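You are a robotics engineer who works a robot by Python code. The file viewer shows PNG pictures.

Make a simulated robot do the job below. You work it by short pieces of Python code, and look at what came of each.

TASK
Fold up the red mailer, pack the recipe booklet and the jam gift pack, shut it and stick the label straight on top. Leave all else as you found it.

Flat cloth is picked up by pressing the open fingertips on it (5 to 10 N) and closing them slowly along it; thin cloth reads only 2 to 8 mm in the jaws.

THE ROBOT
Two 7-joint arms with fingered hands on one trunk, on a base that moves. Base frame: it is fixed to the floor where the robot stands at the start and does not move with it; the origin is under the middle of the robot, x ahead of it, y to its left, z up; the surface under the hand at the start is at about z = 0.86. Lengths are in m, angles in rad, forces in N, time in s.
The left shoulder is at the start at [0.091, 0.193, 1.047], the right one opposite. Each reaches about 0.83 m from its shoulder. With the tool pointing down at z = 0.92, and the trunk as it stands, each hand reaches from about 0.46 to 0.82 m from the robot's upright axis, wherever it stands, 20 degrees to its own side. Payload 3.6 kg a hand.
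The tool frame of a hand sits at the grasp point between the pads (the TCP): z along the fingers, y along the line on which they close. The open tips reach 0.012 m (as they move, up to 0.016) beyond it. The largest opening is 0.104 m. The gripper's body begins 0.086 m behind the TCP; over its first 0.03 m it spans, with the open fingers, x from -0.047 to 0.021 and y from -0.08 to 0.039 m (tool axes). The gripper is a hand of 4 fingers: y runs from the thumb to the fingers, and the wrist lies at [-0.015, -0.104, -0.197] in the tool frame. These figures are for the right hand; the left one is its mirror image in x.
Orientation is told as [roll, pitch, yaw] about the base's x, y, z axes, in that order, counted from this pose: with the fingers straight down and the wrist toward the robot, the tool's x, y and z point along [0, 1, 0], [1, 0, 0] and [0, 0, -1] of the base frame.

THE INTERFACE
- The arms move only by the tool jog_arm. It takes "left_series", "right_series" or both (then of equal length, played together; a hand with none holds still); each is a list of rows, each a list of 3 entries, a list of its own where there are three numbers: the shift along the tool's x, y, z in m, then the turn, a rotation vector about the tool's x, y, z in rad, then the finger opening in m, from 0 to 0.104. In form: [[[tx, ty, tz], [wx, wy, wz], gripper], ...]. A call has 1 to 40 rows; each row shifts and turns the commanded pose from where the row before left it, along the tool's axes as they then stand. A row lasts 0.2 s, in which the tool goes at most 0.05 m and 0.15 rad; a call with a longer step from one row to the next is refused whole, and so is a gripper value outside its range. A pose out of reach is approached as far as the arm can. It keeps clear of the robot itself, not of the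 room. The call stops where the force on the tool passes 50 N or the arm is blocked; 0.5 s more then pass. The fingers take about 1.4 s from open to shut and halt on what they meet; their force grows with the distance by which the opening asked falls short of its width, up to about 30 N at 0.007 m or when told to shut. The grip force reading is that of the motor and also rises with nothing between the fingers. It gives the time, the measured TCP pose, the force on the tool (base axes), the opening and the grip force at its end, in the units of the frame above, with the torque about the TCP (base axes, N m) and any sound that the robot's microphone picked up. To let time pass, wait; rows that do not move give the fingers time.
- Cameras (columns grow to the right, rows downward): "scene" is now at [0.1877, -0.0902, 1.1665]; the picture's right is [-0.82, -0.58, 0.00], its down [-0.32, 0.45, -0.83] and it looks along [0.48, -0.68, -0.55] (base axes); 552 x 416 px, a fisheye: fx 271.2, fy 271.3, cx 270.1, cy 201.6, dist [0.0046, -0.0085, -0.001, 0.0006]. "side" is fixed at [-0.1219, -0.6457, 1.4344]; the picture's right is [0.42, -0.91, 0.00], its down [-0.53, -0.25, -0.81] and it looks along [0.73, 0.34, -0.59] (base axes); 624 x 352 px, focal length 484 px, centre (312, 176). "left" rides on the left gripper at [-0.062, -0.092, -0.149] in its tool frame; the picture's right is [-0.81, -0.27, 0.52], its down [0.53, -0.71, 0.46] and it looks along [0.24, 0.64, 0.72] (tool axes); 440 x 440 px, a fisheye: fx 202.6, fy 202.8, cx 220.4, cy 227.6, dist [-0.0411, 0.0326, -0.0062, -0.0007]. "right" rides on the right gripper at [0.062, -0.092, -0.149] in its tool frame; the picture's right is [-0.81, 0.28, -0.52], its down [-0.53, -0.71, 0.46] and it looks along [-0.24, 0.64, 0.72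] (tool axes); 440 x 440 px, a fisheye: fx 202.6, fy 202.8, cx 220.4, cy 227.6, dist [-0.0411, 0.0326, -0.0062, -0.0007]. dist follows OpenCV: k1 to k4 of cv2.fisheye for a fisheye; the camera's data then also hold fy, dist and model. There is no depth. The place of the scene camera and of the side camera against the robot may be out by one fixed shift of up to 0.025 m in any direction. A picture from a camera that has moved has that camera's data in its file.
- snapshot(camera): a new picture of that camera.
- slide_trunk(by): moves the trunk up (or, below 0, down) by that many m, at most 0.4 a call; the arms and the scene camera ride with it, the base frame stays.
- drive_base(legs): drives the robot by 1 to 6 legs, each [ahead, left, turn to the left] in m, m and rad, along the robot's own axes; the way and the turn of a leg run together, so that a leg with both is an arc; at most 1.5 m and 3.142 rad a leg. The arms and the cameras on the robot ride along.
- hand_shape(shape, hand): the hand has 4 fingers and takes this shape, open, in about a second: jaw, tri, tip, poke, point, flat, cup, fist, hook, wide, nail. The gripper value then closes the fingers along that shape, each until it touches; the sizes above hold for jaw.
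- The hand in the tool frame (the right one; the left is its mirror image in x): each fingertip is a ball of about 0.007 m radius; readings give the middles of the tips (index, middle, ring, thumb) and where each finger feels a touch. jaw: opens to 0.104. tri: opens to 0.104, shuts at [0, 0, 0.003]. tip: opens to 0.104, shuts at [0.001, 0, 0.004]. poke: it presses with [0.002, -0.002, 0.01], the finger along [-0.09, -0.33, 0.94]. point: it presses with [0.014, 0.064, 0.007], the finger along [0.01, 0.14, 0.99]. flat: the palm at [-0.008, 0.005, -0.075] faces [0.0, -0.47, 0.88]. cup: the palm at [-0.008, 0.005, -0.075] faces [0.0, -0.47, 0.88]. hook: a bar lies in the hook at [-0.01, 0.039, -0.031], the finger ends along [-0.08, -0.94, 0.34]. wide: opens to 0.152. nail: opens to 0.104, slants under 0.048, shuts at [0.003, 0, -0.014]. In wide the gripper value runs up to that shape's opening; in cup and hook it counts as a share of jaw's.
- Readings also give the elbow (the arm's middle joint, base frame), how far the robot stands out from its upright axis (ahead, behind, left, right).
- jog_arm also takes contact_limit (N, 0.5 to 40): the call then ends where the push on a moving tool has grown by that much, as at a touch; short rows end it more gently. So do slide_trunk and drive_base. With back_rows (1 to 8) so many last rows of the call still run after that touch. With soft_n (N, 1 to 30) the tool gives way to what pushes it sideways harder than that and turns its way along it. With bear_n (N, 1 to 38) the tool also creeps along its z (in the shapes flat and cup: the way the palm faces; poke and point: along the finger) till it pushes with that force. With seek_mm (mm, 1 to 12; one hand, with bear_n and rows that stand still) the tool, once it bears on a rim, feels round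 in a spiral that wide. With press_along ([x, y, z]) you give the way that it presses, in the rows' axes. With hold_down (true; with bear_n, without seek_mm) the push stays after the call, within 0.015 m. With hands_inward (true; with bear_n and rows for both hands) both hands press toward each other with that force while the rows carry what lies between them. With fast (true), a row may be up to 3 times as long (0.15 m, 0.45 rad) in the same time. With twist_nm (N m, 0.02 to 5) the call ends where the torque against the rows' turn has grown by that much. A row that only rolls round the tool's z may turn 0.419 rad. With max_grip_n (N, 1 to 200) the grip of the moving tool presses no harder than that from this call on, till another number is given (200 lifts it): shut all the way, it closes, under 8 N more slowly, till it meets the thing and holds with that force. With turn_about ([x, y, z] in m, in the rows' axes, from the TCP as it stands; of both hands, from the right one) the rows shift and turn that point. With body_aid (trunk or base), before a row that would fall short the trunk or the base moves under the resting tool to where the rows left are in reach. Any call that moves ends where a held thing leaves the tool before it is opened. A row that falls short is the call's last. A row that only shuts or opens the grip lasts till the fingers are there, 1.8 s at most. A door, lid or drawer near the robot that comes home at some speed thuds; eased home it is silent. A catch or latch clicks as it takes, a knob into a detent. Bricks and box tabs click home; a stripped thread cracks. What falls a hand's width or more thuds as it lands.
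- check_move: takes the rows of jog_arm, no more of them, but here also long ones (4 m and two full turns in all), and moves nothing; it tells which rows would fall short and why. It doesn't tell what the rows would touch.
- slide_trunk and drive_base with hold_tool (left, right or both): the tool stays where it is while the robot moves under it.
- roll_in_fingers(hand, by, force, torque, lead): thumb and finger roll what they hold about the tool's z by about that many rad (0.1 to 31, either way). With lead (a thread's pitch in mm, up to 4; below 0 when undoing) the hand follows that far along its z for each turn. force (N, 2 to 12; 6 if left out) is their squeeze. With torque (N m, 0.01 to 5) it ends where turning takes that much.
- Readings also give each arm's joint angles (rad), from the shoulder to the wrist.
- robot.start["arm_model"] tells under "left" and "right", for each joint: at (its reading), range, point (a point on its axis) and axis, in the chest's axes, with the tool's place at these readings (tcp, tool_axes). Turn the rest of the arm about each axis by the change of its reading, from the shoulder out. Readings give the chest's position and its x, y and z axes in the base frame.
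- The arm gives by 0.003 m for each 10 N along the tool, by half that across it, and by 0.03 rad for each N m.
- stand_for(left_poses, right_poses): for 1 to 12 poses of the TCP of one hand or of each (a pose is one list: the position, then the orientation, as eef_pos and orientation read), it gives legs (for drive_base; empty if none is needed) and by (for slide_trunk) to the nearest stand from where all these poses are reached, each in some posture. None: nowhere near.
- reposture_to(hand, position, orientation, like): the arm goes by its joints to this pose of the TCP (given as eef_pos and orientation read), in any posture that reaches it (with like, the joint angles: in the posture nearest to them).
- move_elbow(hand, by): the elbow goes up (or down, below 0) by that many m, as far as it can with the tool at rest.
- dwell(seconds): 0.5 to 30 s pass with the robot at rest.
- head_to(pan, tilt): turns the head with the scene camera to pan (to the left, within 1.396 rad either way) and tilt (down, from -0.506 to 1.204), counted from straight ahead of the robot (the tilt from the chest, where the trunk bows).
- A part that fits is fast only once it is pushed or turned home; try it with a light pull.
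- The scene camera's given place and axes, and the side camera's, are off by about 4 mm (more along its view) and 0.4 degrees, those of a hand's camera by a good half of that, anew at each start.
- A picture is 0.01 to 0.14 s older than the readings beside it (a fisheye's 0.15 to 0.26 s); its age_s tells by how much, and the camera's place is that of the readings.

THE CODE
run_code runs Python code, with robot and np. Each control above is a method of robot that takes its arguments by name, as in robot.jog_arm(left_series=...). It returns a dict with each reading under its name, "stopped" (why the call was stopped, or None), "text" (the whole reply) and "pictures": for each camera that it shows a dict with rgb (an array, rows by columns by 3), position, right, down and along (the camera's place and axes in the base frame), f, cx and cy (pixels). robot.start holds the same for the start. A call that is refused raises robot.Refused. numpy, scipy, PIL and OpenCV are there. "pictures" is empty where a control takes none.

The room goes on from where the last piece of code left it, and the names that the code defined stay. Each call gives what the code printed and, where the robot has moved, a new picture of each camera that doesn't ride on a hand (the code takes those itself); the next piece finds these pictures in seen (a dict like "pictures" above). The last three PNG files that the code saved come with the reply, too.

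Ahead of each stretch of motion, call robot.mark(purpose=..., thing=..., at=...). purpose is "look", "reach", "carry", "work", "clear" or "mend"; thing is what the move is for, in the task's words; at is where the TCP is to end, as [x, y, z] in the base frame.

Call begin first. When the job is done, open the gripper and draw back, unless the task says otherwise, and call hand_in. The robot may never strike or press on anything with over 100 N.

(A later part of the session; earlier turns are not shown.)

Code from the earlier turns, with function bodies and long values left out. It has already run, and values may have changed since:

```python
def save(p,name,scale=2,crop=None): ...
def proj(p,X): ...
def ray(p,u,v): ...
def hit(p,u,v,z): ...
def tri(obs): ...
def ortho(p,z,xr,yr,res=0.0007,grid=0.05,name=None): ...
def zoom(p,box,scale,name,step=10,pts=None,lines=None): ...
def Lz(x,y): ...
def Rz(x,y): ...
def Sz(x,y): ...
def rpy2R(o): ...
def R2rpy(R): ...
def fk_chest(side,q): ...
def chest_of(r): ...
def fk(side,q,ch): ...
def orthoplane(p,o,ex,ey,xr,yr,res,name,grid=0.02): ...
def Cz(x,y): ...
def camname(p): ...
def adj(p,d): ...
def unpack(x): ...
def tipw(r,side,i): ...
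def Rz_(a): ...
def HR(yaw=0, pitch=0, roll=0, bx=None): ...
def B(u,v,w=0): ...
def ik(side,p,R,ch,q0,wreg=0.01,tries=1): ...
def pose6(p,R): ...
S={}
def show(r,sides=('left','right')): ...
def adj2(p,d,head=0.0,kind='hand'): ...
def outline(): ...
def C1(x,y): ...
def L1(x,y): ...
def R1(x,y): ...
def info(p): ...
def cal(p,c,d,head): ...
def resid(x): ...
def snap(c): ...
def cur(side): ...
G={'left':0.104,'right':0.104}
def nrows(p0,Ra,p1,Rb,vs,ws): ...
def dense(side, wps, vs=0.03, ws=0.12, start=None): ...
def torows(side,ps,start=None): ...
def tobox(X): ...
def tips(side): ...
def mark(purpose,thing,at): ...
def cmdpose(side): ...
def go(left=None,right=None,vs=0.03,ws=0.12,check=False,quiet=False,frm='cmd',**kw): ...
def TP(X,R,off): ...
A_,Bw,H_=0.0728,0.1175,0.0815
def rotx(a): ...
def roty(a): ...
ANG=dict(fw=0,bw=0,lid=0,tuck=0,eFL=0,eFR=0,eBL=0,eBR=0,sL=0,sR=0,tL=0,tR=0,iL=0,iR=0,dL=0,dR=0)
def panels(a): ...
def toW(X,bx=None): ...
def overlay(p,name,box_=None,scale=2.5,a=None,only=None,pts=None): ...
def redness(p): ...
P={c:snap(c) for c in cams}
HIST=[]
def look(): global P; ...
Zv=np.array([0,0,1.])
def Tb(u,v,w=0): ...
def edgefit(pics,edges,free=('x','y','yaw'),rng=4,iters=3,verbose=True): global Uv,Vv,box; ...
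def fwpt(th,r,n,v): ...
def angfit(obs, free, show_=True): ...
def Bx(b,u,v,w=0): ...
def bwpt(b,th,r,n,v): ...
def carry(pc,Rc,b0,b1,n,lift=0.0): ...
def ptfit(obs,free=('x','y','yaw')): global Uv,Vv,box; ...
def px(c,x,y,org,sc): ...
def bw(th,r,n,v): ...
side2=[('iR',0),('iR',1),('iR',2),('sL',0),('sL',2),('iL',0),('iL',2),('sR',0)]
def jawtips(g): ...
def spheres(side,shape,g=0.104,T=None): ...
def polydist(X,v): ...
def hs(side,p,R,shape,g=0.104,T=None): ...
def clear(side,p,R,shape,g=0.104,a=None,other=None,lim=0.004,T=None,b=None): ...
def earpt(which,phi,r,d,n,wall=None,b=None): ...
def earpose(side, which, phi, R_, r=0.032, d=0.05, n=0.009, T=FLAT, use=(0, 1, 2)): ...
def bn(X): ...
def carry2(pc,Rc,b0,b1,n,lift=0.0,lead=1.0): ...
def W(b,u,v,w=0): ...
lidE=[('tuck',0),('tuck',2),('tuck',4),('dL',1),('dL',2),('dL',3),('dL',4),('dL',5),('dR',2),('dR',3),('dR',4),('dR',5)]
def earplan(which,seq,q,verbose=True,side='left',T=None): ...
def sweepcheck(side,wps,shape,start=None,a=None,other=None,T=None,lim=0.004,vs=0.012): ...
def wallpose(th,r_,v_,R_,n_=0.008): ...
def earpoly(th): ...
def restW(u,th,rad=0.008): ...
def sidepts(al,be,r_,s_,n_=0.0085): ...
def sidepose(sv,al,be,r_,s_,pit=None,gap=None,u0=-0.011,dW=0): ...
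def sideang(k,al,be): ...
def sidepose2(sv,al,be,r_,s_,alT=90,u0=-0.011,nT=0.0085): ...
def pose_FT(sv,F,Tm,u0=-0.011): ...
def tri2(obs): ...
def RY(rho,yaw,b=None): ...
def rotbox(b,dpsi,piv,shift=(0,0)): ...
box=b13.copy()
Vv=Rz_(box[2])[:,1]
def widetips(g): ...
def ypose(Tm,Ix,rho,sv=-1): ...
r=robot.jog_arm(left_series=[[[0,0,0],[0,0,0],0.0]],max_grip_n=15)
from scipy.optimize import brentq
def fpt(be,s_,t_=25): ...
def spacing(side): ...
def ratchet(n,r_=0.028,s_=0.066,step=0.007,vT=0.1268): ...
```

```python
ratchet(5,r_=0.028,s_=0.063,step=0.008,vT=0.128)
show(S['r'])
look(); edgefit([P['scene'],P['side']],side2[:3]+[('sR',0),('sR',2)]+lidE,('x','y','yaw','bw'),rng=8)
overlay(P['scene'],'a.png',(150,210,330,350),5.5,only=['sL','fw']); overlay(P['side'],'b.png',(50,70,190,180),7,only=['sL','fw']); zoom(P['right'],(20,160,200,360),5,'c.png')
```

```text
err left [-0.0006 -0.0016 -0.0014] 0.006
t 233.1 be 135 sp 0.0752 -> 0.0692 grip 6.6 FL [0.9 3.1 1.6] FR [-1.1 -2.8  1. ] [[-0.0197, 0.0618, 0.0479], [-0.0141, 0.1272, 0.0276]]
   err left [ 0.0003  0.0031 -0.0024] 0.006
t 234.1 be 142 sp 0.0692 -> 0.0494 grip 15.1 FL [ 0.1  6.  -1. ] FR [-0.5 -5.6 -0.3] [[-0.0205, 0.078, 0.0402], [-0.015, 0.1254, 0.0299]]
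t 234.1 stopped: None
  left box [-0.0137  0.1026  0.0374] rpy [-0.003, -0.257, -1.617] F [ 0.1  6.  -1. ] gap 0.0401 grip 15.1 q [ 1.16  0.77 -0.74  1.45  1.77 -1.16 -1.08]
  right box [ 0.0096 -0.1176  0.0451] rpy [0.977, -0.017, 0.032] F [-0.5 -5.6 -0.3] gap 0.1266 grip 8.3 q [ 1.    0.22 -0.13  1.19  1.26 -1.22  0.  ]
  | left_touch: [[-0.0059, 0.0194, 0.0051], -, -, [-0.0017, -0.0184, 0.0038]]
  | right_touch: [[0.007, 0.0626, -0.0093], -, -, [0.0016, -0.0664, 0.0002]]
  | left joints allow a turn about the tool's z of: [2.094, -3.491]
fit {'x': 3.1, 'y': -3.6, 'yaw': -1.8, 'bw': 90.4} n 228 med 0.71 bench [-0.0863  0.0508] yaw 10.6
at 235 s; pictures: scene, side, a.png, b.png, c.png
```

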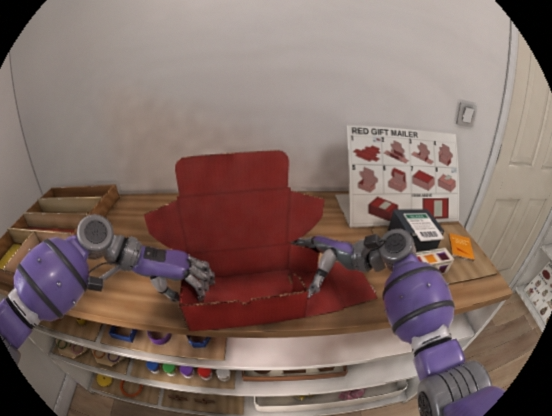

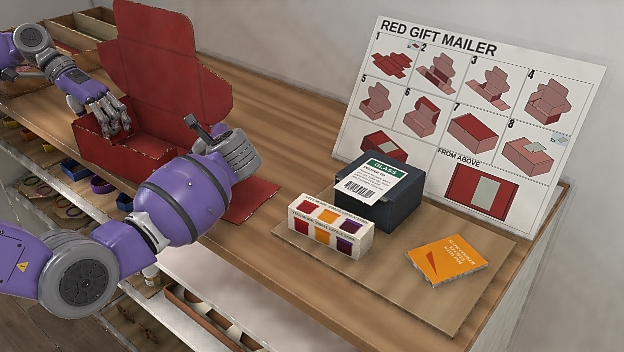

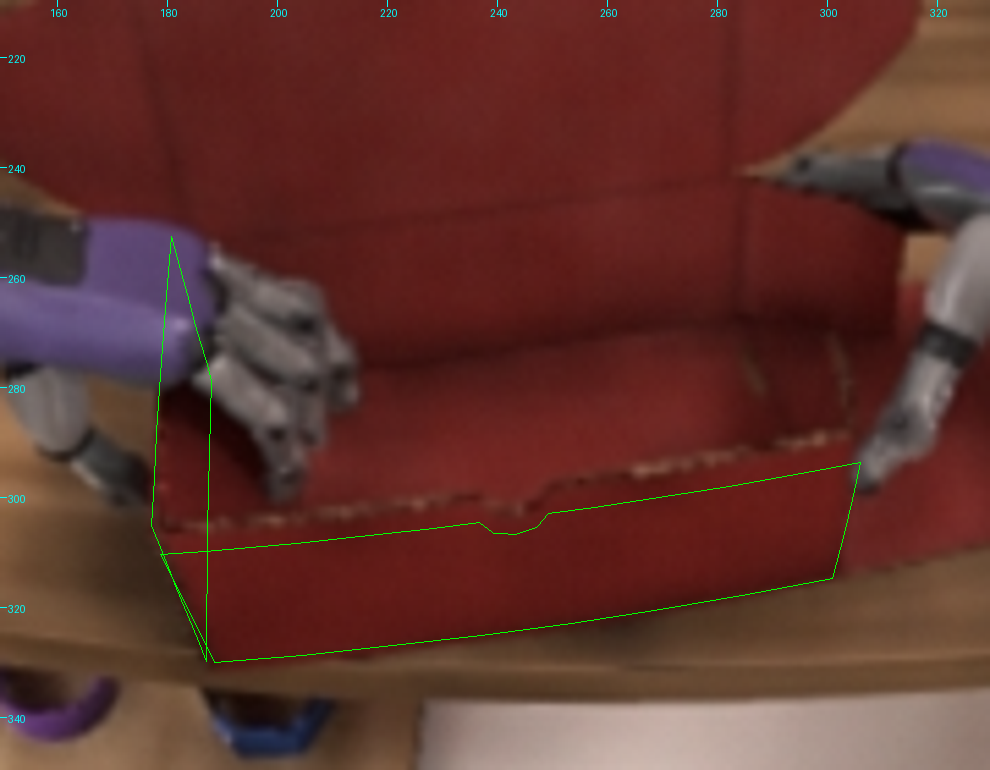

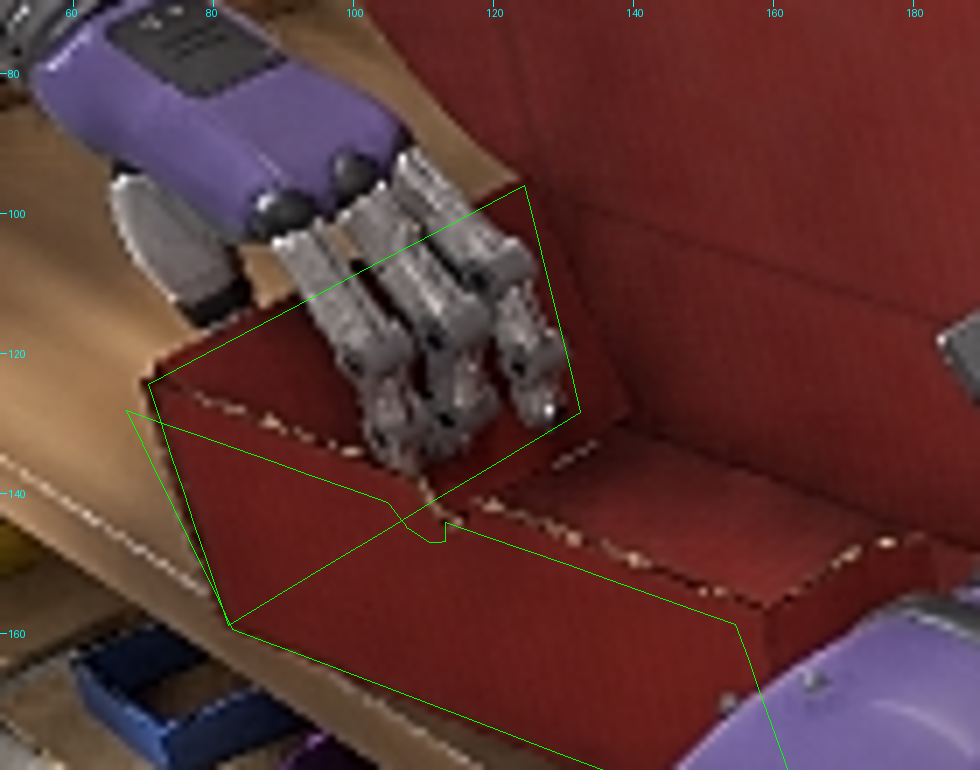

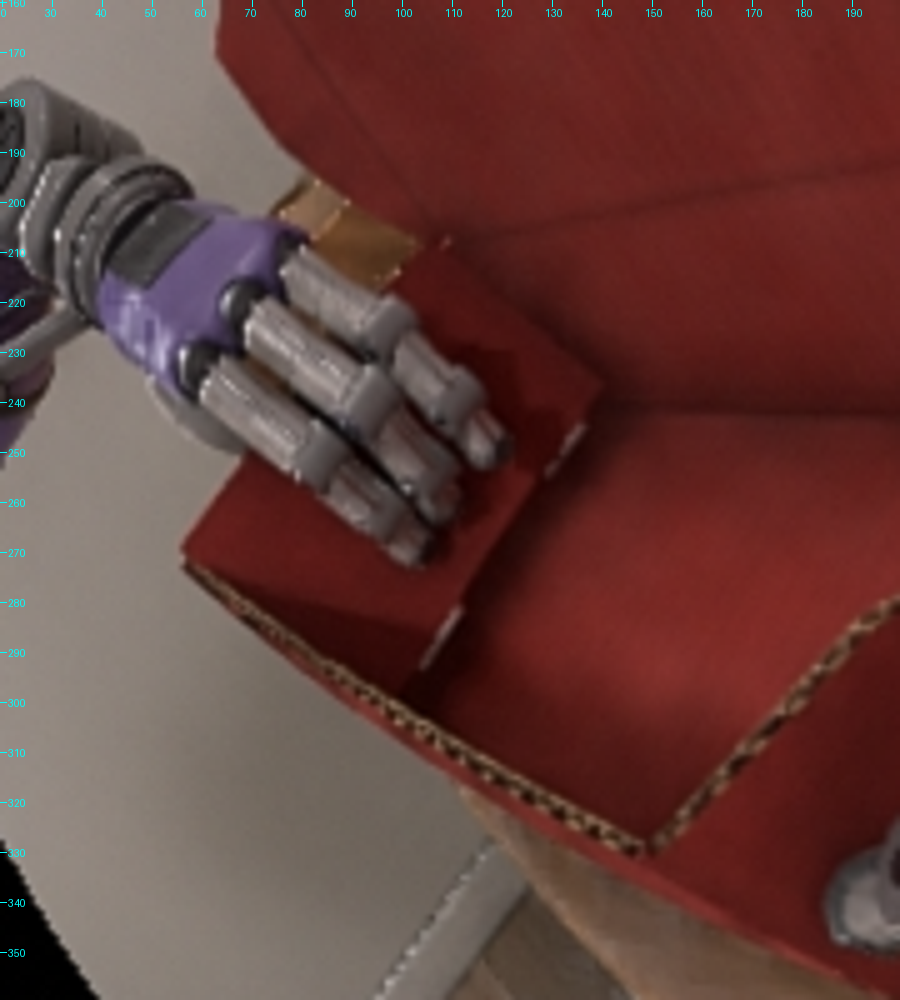

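```python
print(tips('left'))
p_,R_,g_=pose_FT(1,(0.093,0.033),(0.1305,0.029),u0=-0.012)
go(left=[(p_,R_,0.0,3)],frm='cur',max_grip_n=18)
print(tips('left'),spacing('left'))
look(); edgefit([P['scene'],P['side']],side2[:3]+[('sR',0),('sR',2)]+lidE,('x','y','yaw','bw'),rng=8)
zoom(P['left'],(170,150,350,350),5,'a.png'); overlay(P['side'],'b.png',(50,70,190,180),7,only=['sL','fw']); zoom(P['right'],(20,160,200,360),5,'c.png')
```

```text
[[-0.0253  0.0811  0.0402]
 [-0.0077  0.08    0.0416]
 [ 0.0083  0.0579  0.0498]
 [-0.0206  0.1286  0.0299]]
t 235.9 stopped: None
  left box [-0.011   0.1078  0.0359] rpy [0.003, -0.119, -1.634] F [ 0.2  1.6 -1. ] gap 0.0199 grip 18.2 q [ 1.24  0.74 -0.82  1.44  1.65 -1.22 -1.  ]
  right box [ 0.0081 -0.1116  0.0443] rpy [0.977, -0.019, 0.029] F [ 0.7 -2.4  1.5] gap 0.1173 grip 0.4 q [ 1.    0.22 -0.13  1.19  1.26 -1.22  0.01]
  | left_touch: [[-0.0068, 0.0089, 0.0027], [0.011, 0.0098, 0.0017], -, [-0.0008, -0.0066, 0.002]]
  | right_touch: [[0.0093, 0.0413, -0.0463], -, -, [0.0031, -0.0697, 0.0047]]
  | left joints allow a turn about the tool's z of: [2.094, -3.665]
   err left [ 0.001  -0.0044  0.0009] 0.013
[[-0.0168  0.0933  0.0342]
 [-0.0005  0.0928  0.0364]
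 [ 0.0159  0.0707  0.0396]
 [-0.0112  0.1196  0.0325]] 0.02665
fit {'x': -5.4, 'y': -7.3, 'yaw': -7.9, 'bw': 90.4} n 231 med 0.47 bench [-0.0897  0.0424] yaw 6.0
at 236 s; pictures: scene, side, a.png, b.png, c.png
```

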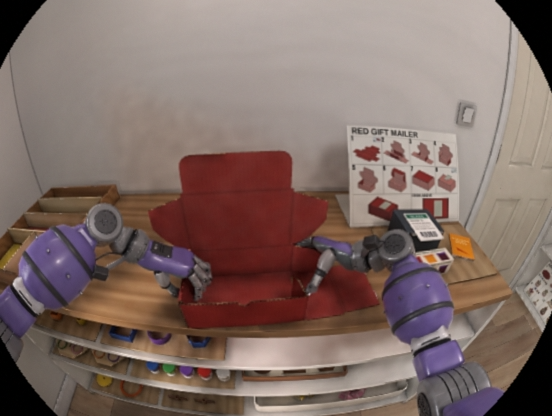

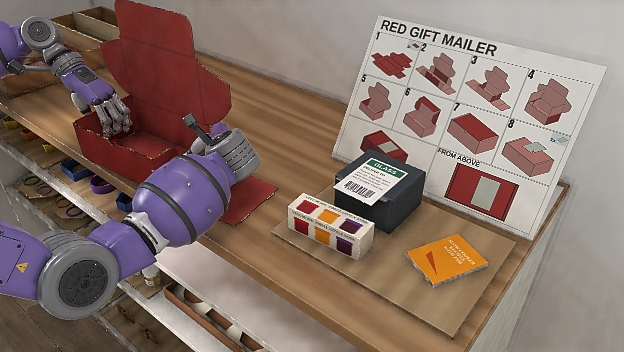

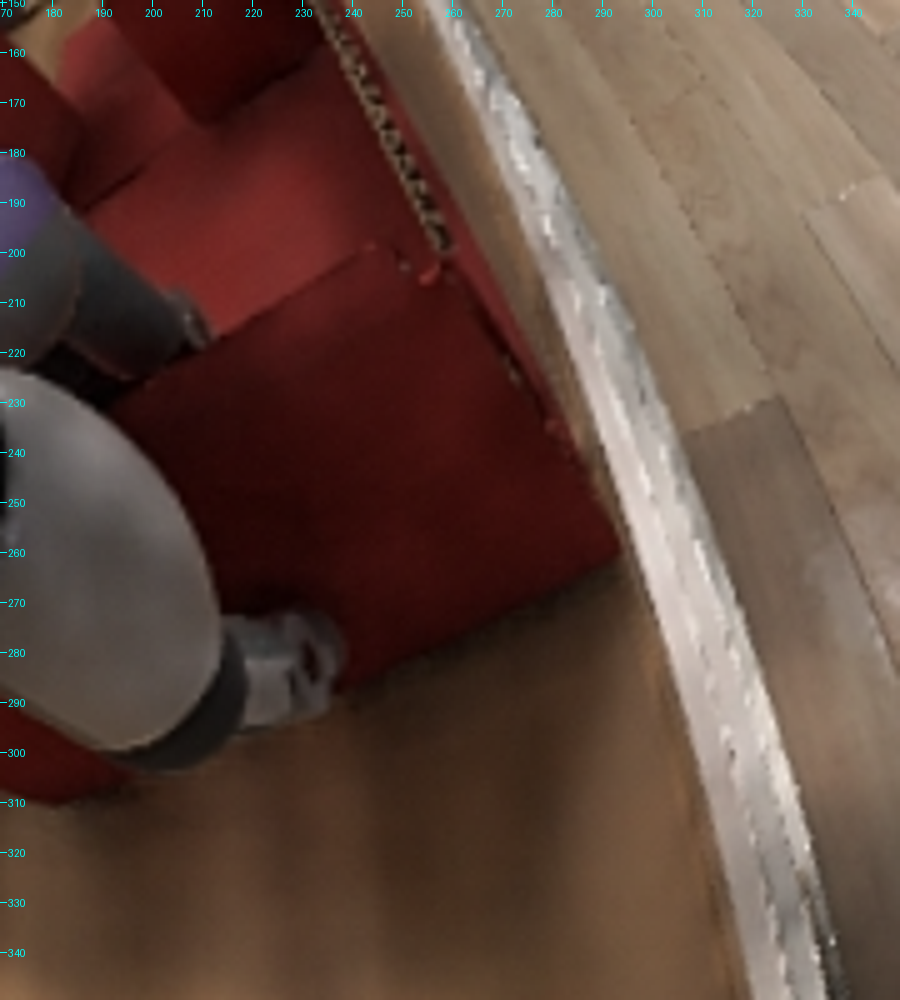

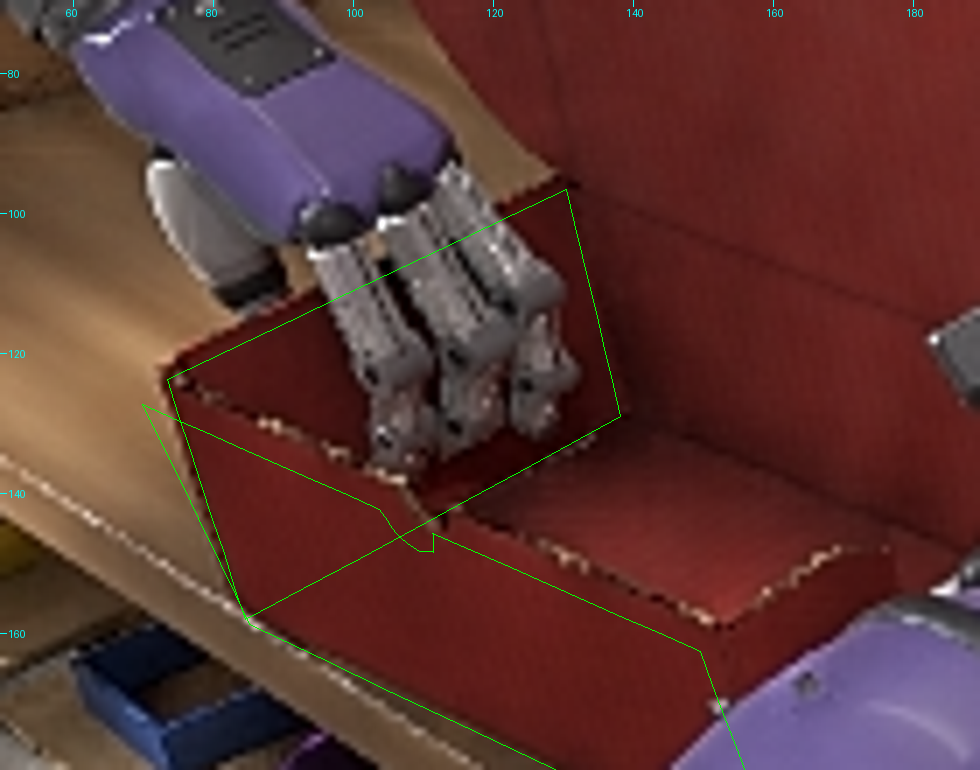

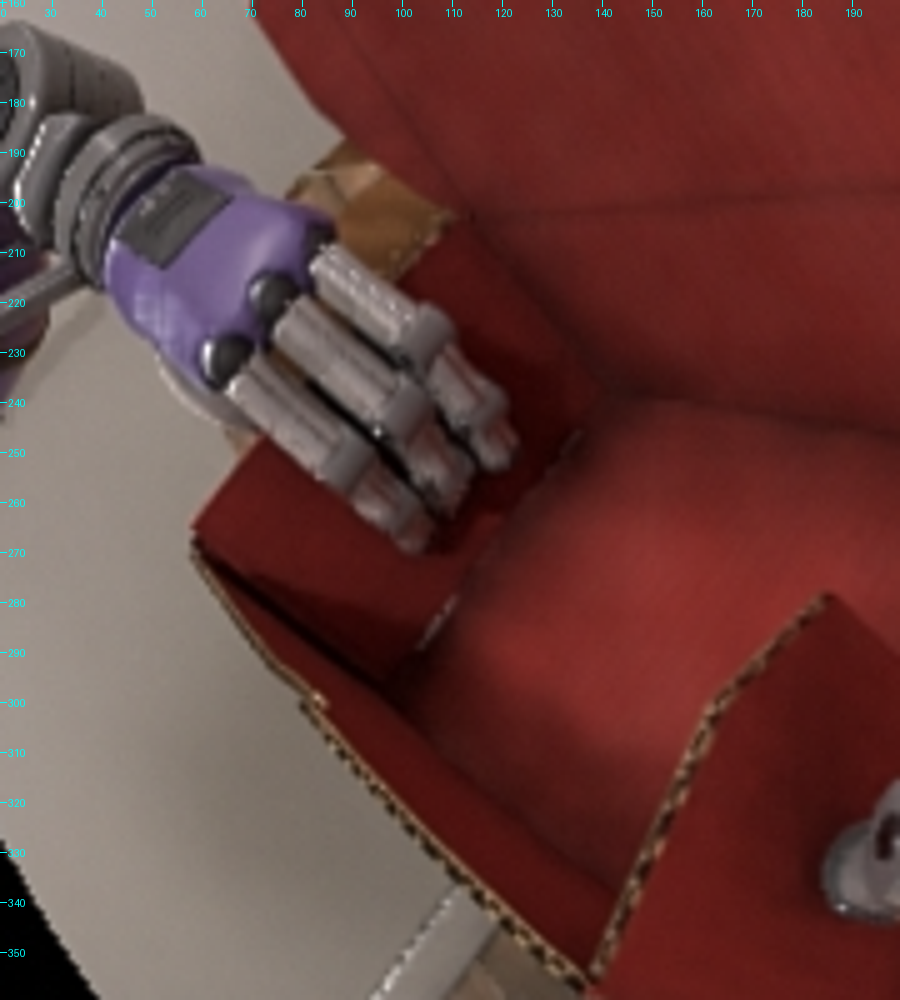

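```python
print(tips('left'),tobox(cur('left')[0]))
p_=B(-0.010,0.1145,0.028); R_=HR(-90,2)
go(left=[(p_,R_,0.0,2)],frm='cur',max_grip_n=25)
print(tips('left'),spacing('left'))
look(); edgefit([P['scene'],P['side']],side2[:3]+[('sR',0),('sR',2)]+lidE,('x','y','yaw','bw'),rng=8)
ANG.update(sL=90,tL=90,iL=90,fw=90,eFL=90,eBL=90)
overlay(P['left'],'a.png',(170,150,350,350),5,only=['sL','tL']); overlay(P['side'],'b.png',(50,70,190,180),7,only=['sL','tL']); overlay(P['right'],'c.png',(20,160,200,360),5,only=['iL'])
```

```text
[[-0.0198  0.0996  0.0342]
 [-0.0035  0.1005  0.0364]
 [ 0.0146  0.0797  0.0396]
 [-0.0163  0.1263  0.0325]] [-0.01520492  0.11456132  0.0359    ]
t 236.8 stopped: None
  left box [-0.0108  0.1173  0.0289] rpy [0.001, -0.032, -1.708] F [-3.6  4.7  6.4] gap 0.0159 grip 24.9 q [ 1.31  0.7  -0.87  1.36  1.61 -1.31 -1.04]
  right box [ 0.021  -0.1045  0.0463] rpy [0.975, -0.02, 0.027] F [ 1.1 -4.6  1.9] gap 0.1167 grip 1.0 q [ 1.    0.22 -0.13  1.19  1.26 -1.22  0.01]
  | left_touch: [[-0.0057, 0.0051, 0.0022], [0.011, 0.0066, 0.0006], -, [-0.0015, -0.0035, 0.0009]]
  | right_touch: [[0.0096, 0.0425, -0.0453], -, -, [0.0013, -0.0697, 0.0046]]
  | left joints allow a turn about the tool's z of: [1.92, -2.443]
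   err left [-0.0008  0.0028  0.0009] 0.006
[[-0.0171  0.1074  0.0274]
 [-0.0002  0.1064  0.0282]
 [ 0.0159  0.093   0.0299]
 [-0.0122  0.1257  0.0277]] 0.01875
fit {'x': 1.0, 'y': -0.3, 'yaw': -0.9, 'bw': 91.0} n 231 med 0.42 bench [-0.0887  0.0424] yaw 5.5
at 237 s; pictures: scene, side, a.png, b.png, c.png
```

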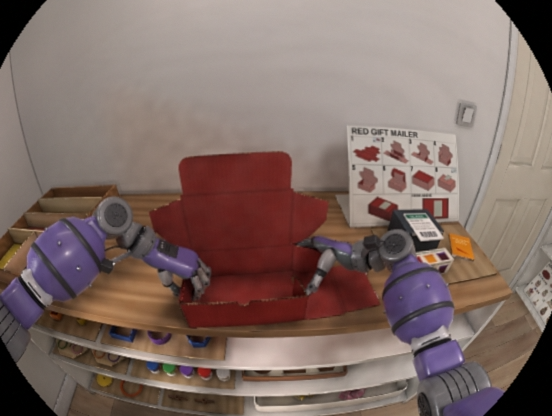

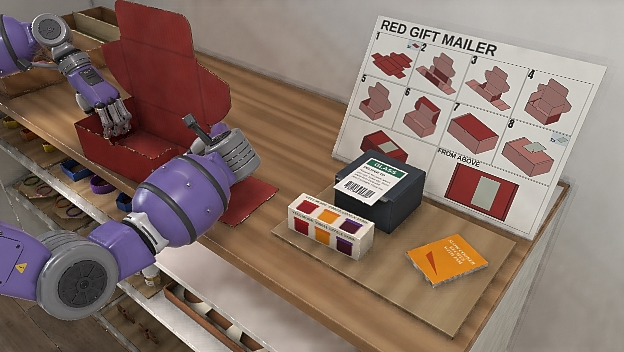

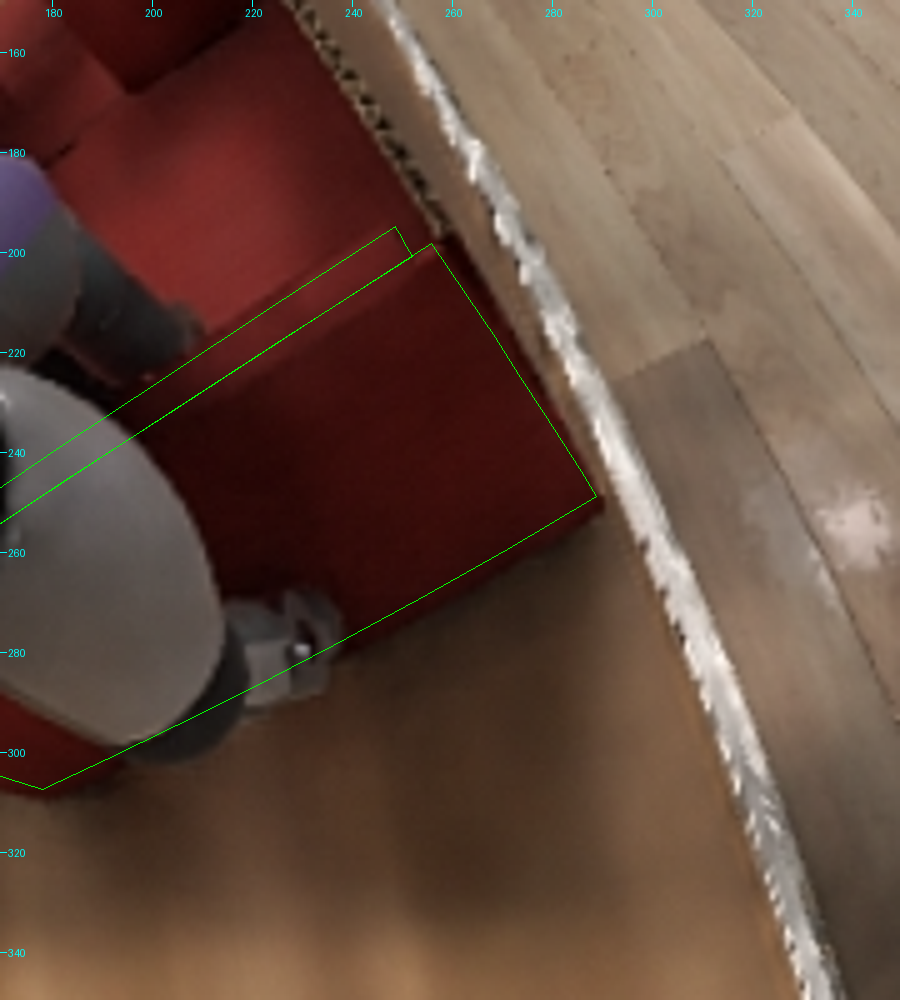

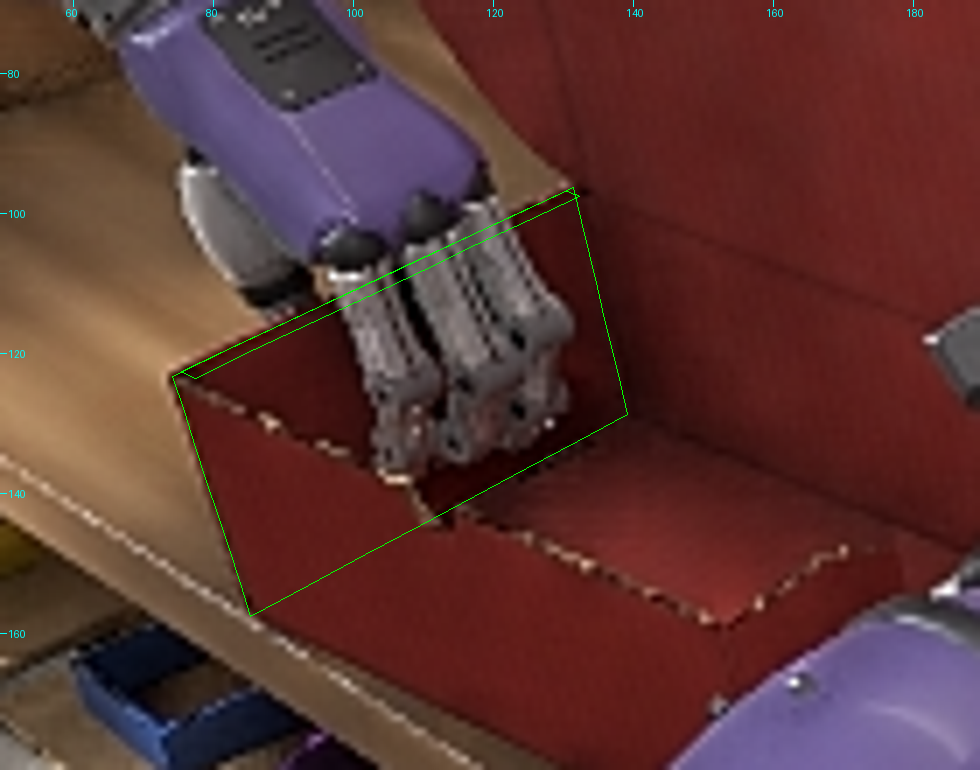

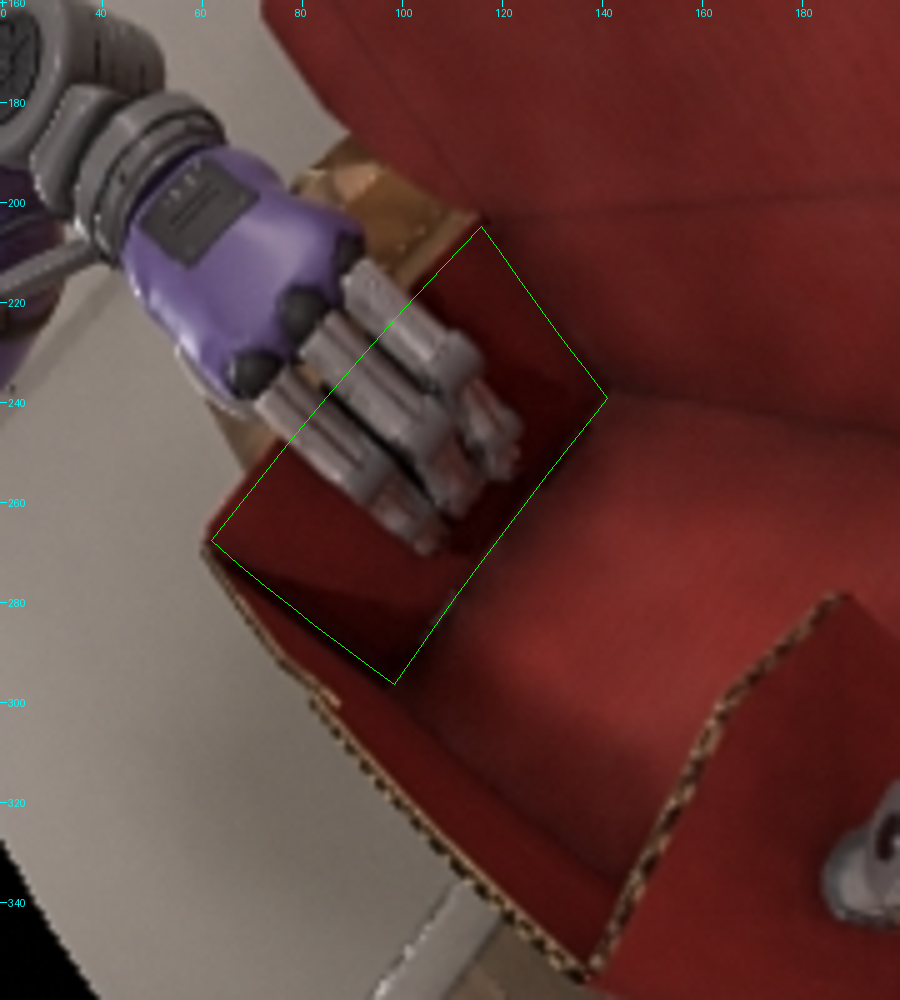

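```python
pl,Rl=cur('left')
I1=orthoplane(P['scene'],pl+Rl[:,0]*-0.012,Rl[:,1],Rl[:,2],(-0.09,0.07),(-0.15,0.04),0.0002,'a.png',grid=0.02)
I2=orthoplane(P['side'],pl+Rl[:,0]*-0.012,Rl[:,1],Rl[:,2],(-0.09,0.07),(-0.15,0.04),0.0002,'b.png',grid=0.02)
print(Rl.T@(np.array(P['scene']['position'])-pl),Rl.T@(np.array(P['side']['position'])-pl))
print([ (round(h[0],1)) for h in HIST])
```

```text
[-0.36504802  0.13989586 -0.43306007] [-0.52098586  0.87626384 -0.51347595]
[23.8, 28.2, 32.1, 34.7, 37.2, 40.0, 42.7, 46.1, 50.2, 55.4, 59.5, 61.3, 63.7, 65.2, 68.7, 71.3, 75.7, 79.7, 82.1, 85.7, 87.5, 90.0, 93.8, 98.2, 100.9, 107.0, 110.4, 114.0, 116.8, 116.8, 120.4, 124.1, 129.8, 134.0, 137.4, 146.3, 151.3, 159.5, 169.6, 179.0, 184.3, 188.5, 193.0, 200.7, 204.9, 210.2, 212.3, 214.0, 215.9, 217.7, 221.4, 223.6, 225.7, 228.0, 229.5, 230.2, 232.0, 234.1, 235.9, 236.8]
at 237 s; pictures: a.png, b.png
```

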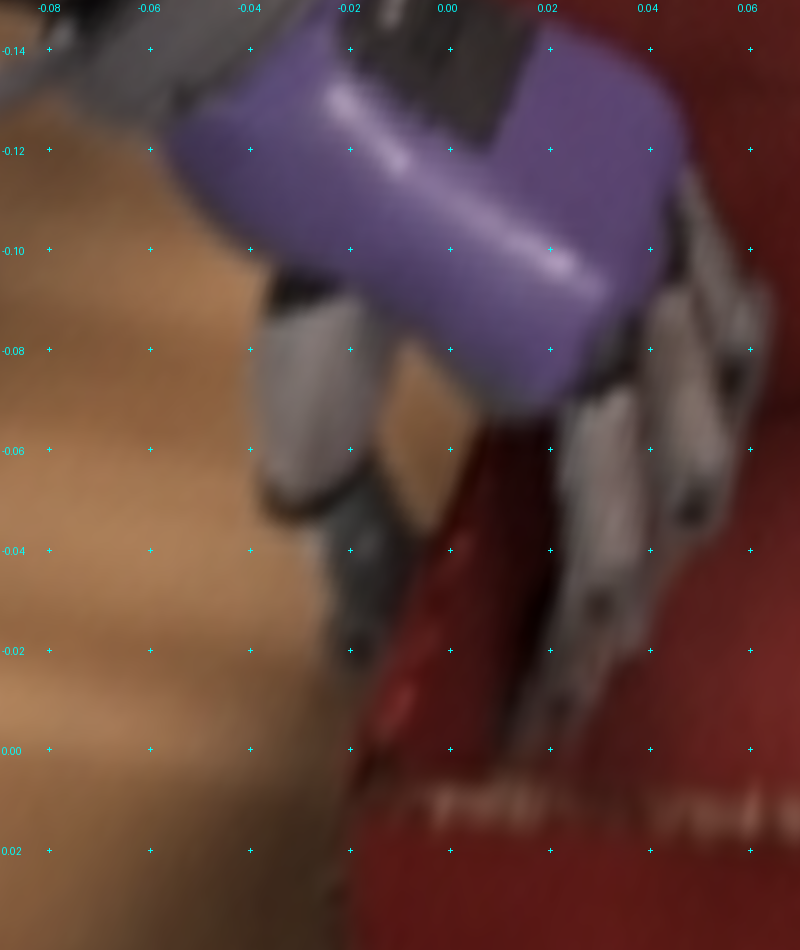

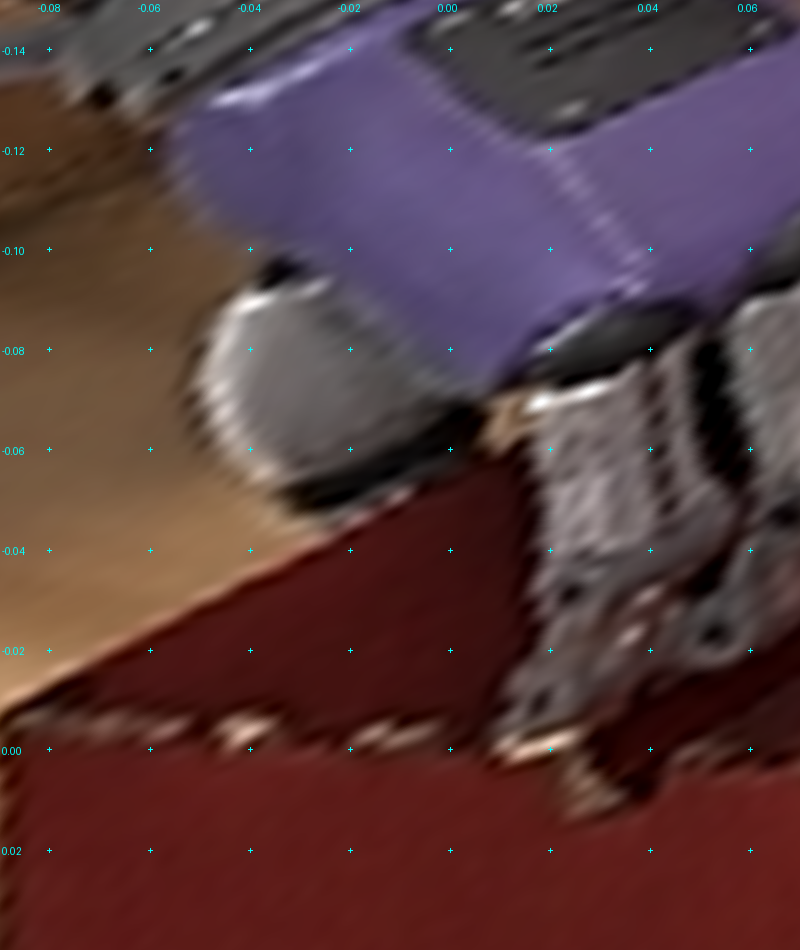

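```python
R_=HR(-90,11); p_=B(-0.011,0.1155,0.019)
pr,Rr=cur('right')
mark('work','red mailer left side tabs',p_)
go(left=[(p_,R_,0.0,3)],right=[(pr-Vv*0.002,Rr,G['right'],2)],frm='cur',max_grip_n=14)
print(tips('left'),spacing('left'))
p_,R_=cur('left')
r=robot.jog_arm(left_series=[[[0,0,0],[0,0,0],0.0]]*6,bear_n=30,press_along=list(R_.T@-Zv)); show(r)
print(tips('left'),spacing('left'))
look(); edgefit([P['scene'],P['side']],side2[:3]+[('sR',0),('sR',2)]+lidE,('x','y','yaw','bw'),rng=8)
overlay(P['left'],'a.png',(170,150,350,350),5,only=['sL','tL']); overlay(P['side'],'b.png',(50,70,190,180),7,only=['sL','tL']); overlay(P['right'],'c.png',(20,160,200,360),5,only=['iL'])
```

```text
t 237.9 stopped: None
  left box [-0.0103  0.1166  0.0221] rpy [0.003, -0.187, -1.719] F [-3.5  6.4  8.9] gap 0.0143 grip 14.2 q [ 1.24  0.69 -0.78  1.28  1.74 -1.28 -1.21]
  right box [ 0.0201 -0.1045  0.0452] rpy [0.976, -0.02, 0.027] F [ 1.1 -3.6  0.8] gap 0.1167 grip 1.3 q [ 1.    0.22 -0.13  1.19  1.26 -1.22  0.01]
  | left_touch: [[-0.0056, 0.0054, 0.0029], [0.0107, 0.0064, -0.0001], -, [-0.0016, -0.0058, 0.0025]]
  | right_touch: [[0.0106, 0.0413, -0.0468], -, -, [0.0018, -0.0667, 0.004]]
  | left joints allow a turn about the tool's z of: [1.745, -3.84]
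  | right joints allow a turn about the tool's z of: [1.92, -0.698]
   err left [0.0007 0.0011 0.0031] 0.007
   err right [-0.0008  0.0017 -0.0011] 0.001
[[-0.0169  0.1063  0.0209]
 [ 0.0002  0.1058  0.0231]
 [ 0.0163  0.0999  0.0254]
 [-0.0111  0.1261  0.0187]] 0.0203
t 239.3 stopped: None
  left box [-0.0088  0.1168  0.0097] rpy [0.007, -0.189, -1.722] F [-3.4 11.2 28.2] gap 0.0123 grip 14.4 q [ 1.23  0.67 -0.78  1.24  1.73 -1.27 -1.25]
  right box [ 0.0197 -0.1052  0.045 ] rpy [0.976, -0.02, 0.027] F [ 0.6 -4.3  0.7] gap 0.1167 grip 0.2 q [ 1.    0.22 -0.13  1.19  1.26 -1.22  0.  ]
  | left_mean force: [-0.73, 8.12, 16.56]
  | left_touch: [[-0.0058, 0.0065, 0.0022], [0.0113, 0.0061, 0.0022], -, [-0.0025, -0.0064, 0.0056]]
  | right_mean force: [0.66, -3.22, 1.21]
  | right_touch: [[0.0116, 0.0414, -0.0476], -, -, [0.0021, -0.0672, 0.0046]]
  | left joints allow a turn about the tool's z of: [1.222, -4.014]
[[-0.0148  0.1057  0.0088]
 [ 0.0026  0.104   0.0086]
 [ 0.0184  0.103   0.0124]
 [-0.0097  0.1241  0.007 ]] 0.019200000000000002
fit {'x': 0.4, 'y': -0.3, 'yaw': -0.8, 'bw': 91.2} n 232 med 0.46 bench [-0.0882  0.0421] yaw 5.1
at 239 s; pictures: scene, side, a.png, b.png, c.png
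```

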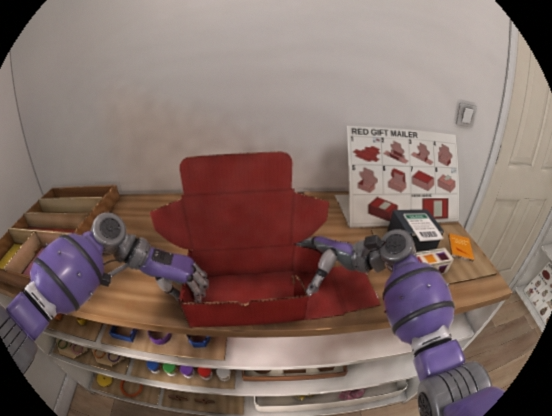

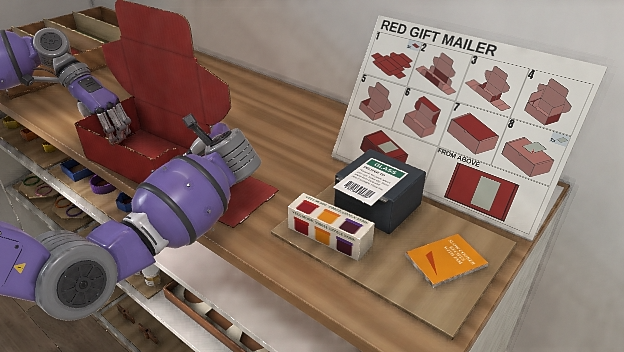

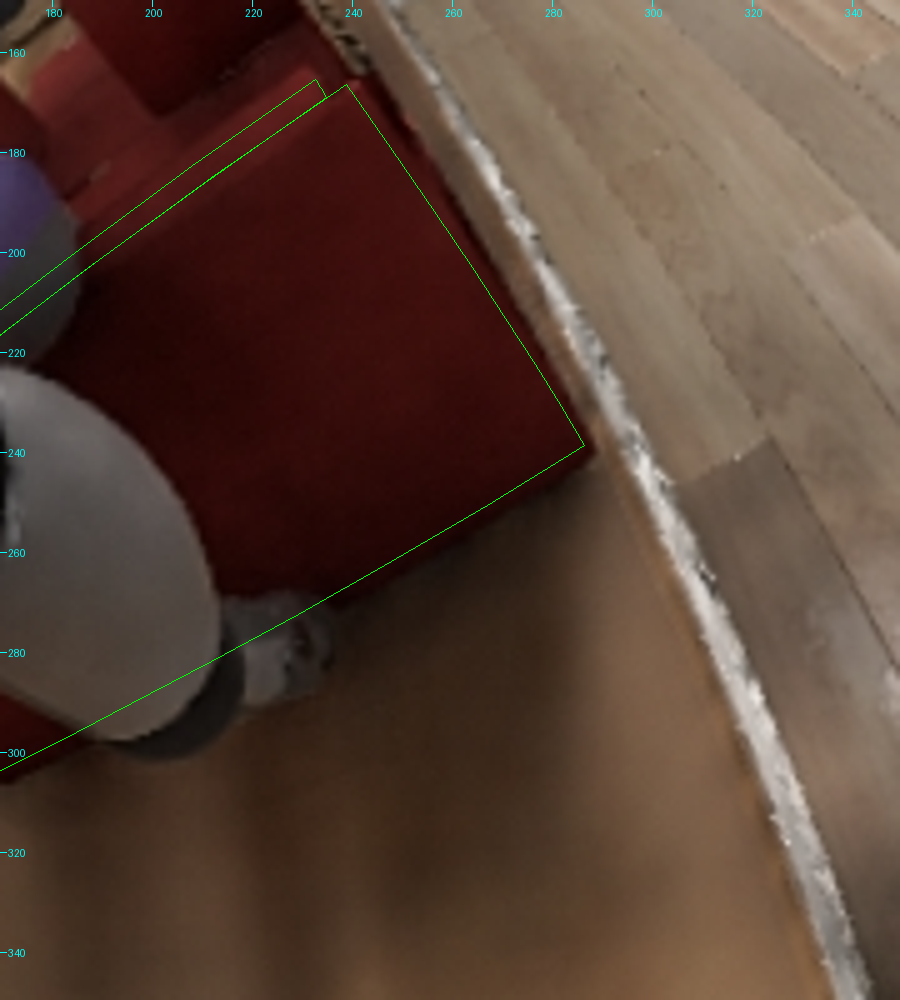

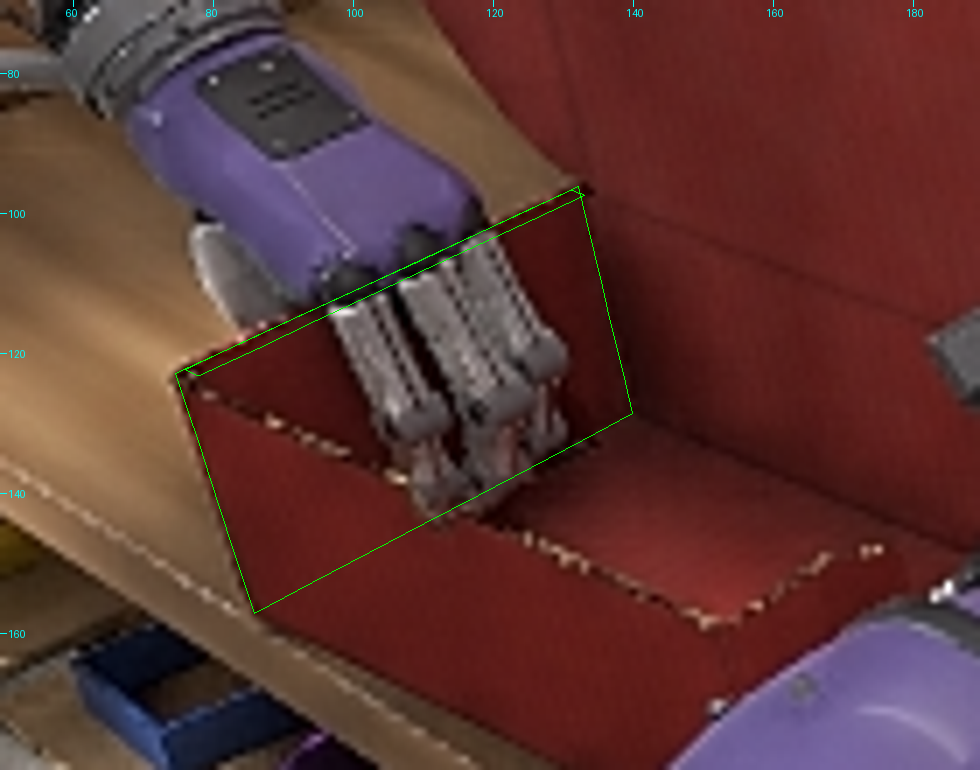

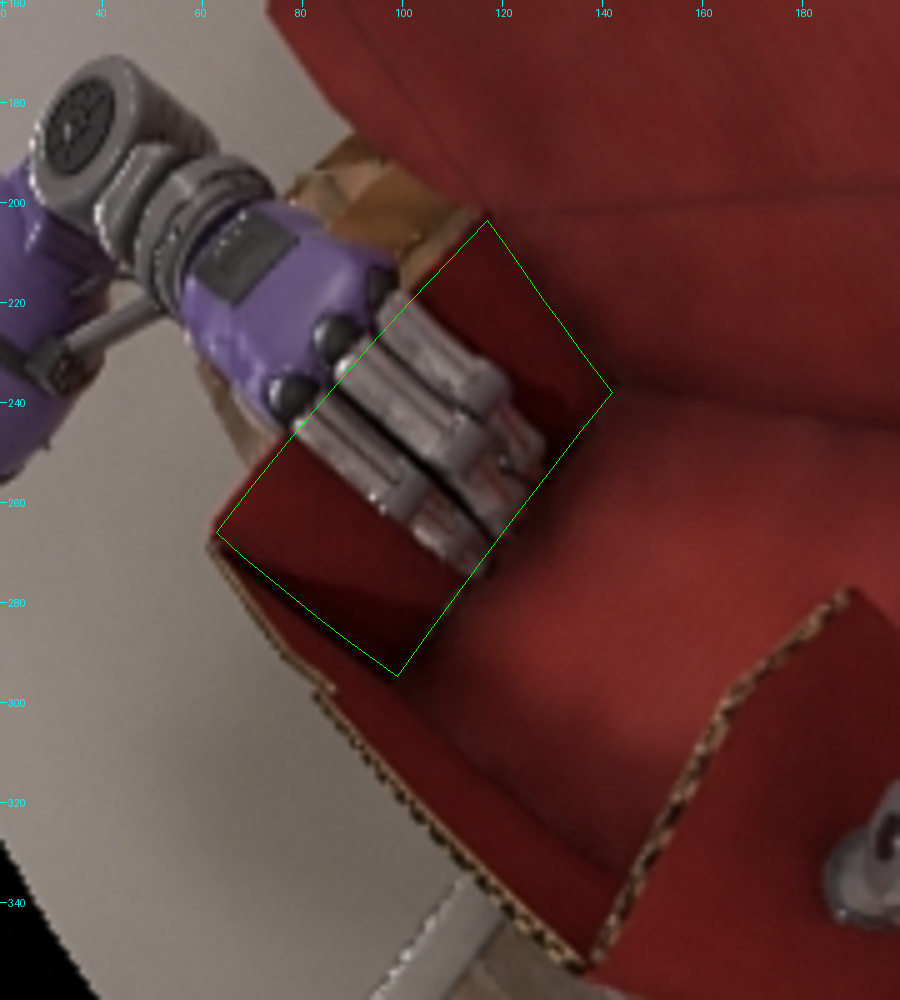

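```python
print(S['r']['text'][-600:])
p_,R_=cur('left')
r=robot.jog_arm(left_series=[[list(R_.T@(Vv*0.003)),[0,0,0],0.0],[[0,0,0],[0,0,0],0.0],[[0,0,0],[0,0,0],0.0]],max_grip_n=32); show(r)
print(tips('left'),spacing('left'))
look()
zoom(P['left'],(170,140,310,280),7,'a.png'); zoom(P['side'],(65,85,155,170),11,'b.png'); zoom(P['right'],(50,190,160,310),8.5,'c.png')
```

```text
[-0.0275, 0.0602, -0.0001], [-0.0007, -0.0649, -0.0021]]
right_touch: [[0.0116, 0.0414, -0.0476], -, -, [0.0021, -0.0672, 0.0046]]
right_joint angles: [1.0, 0.22, -0.133, 1.19, 1.26, -1.22, 0.005]
right_elbow: [0.1286, -0.2006, 0.9777]
left joints allow a turn about the tool's z of: [1.222, -4.014]
trunk travel left (down, up): [-0.446, 0.09]
robot x, y, heading: [-0.0506, 0.1122, -0.258]
stands out: [0.682, 0.26, 0.445, 0.341]
chest position: [-0.0133, 0.1013, 1.2253]
chest axes: [[0.8865, -0.2322, -0.4002], [0.2534, 0.9674, -0.0001], [0.3872, -0.1013, 0.9164]]
head pan, tilt: [-0.002, 0.552]
t 240.1 stopped: None
  left box [-0.0107  0.1173  0.0092] rpy [0.003, -0.187, -1.727] F [-3.3  5.3 27.3] gap 0.0112 grip 30.0 q [ 1.23  0.67 -0.78  1.23  1.73 -1.28 -1.26]
  right box [ 0.0201 -0.1049  0.0449] rpy [0.976, -0.02, 0.027] F [ 1.3 -2.4  1.5] gap 0.1167 grip 0.3 q [ 1.    0.22 -0.13  1.19  1.26 -1.22  0.01]
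  | left_mean force: [-1.24, 6.02, 27.32]
  | left_touch: [[-0.0025, 0.0069, 0.0025], [0.0102, 0.0073, 0.002], [0.0271, 0.0073, -0.0005], [0.0006, -0.0037, 0.0027]]
  | right_mean force: [0.58, -2.71, 0.89]
  | right_touch: [[0.0115, 0.0411, -0.0469], -, -, [0.002, -0.0658, 0.0044]]
  | left joints allow a turn about the tool's z of: [1.745, -4.014]
[[-0.0141  0.107   0.0081]
 [-0.0004  0.1062  0.0092]
 [ 0.0158  0.1055  0.0109]
 [-0.0108  0.1239  0.0067]] 0.0174
at 240 s; pictures: scene, side, a.png, b.png, c.png
```

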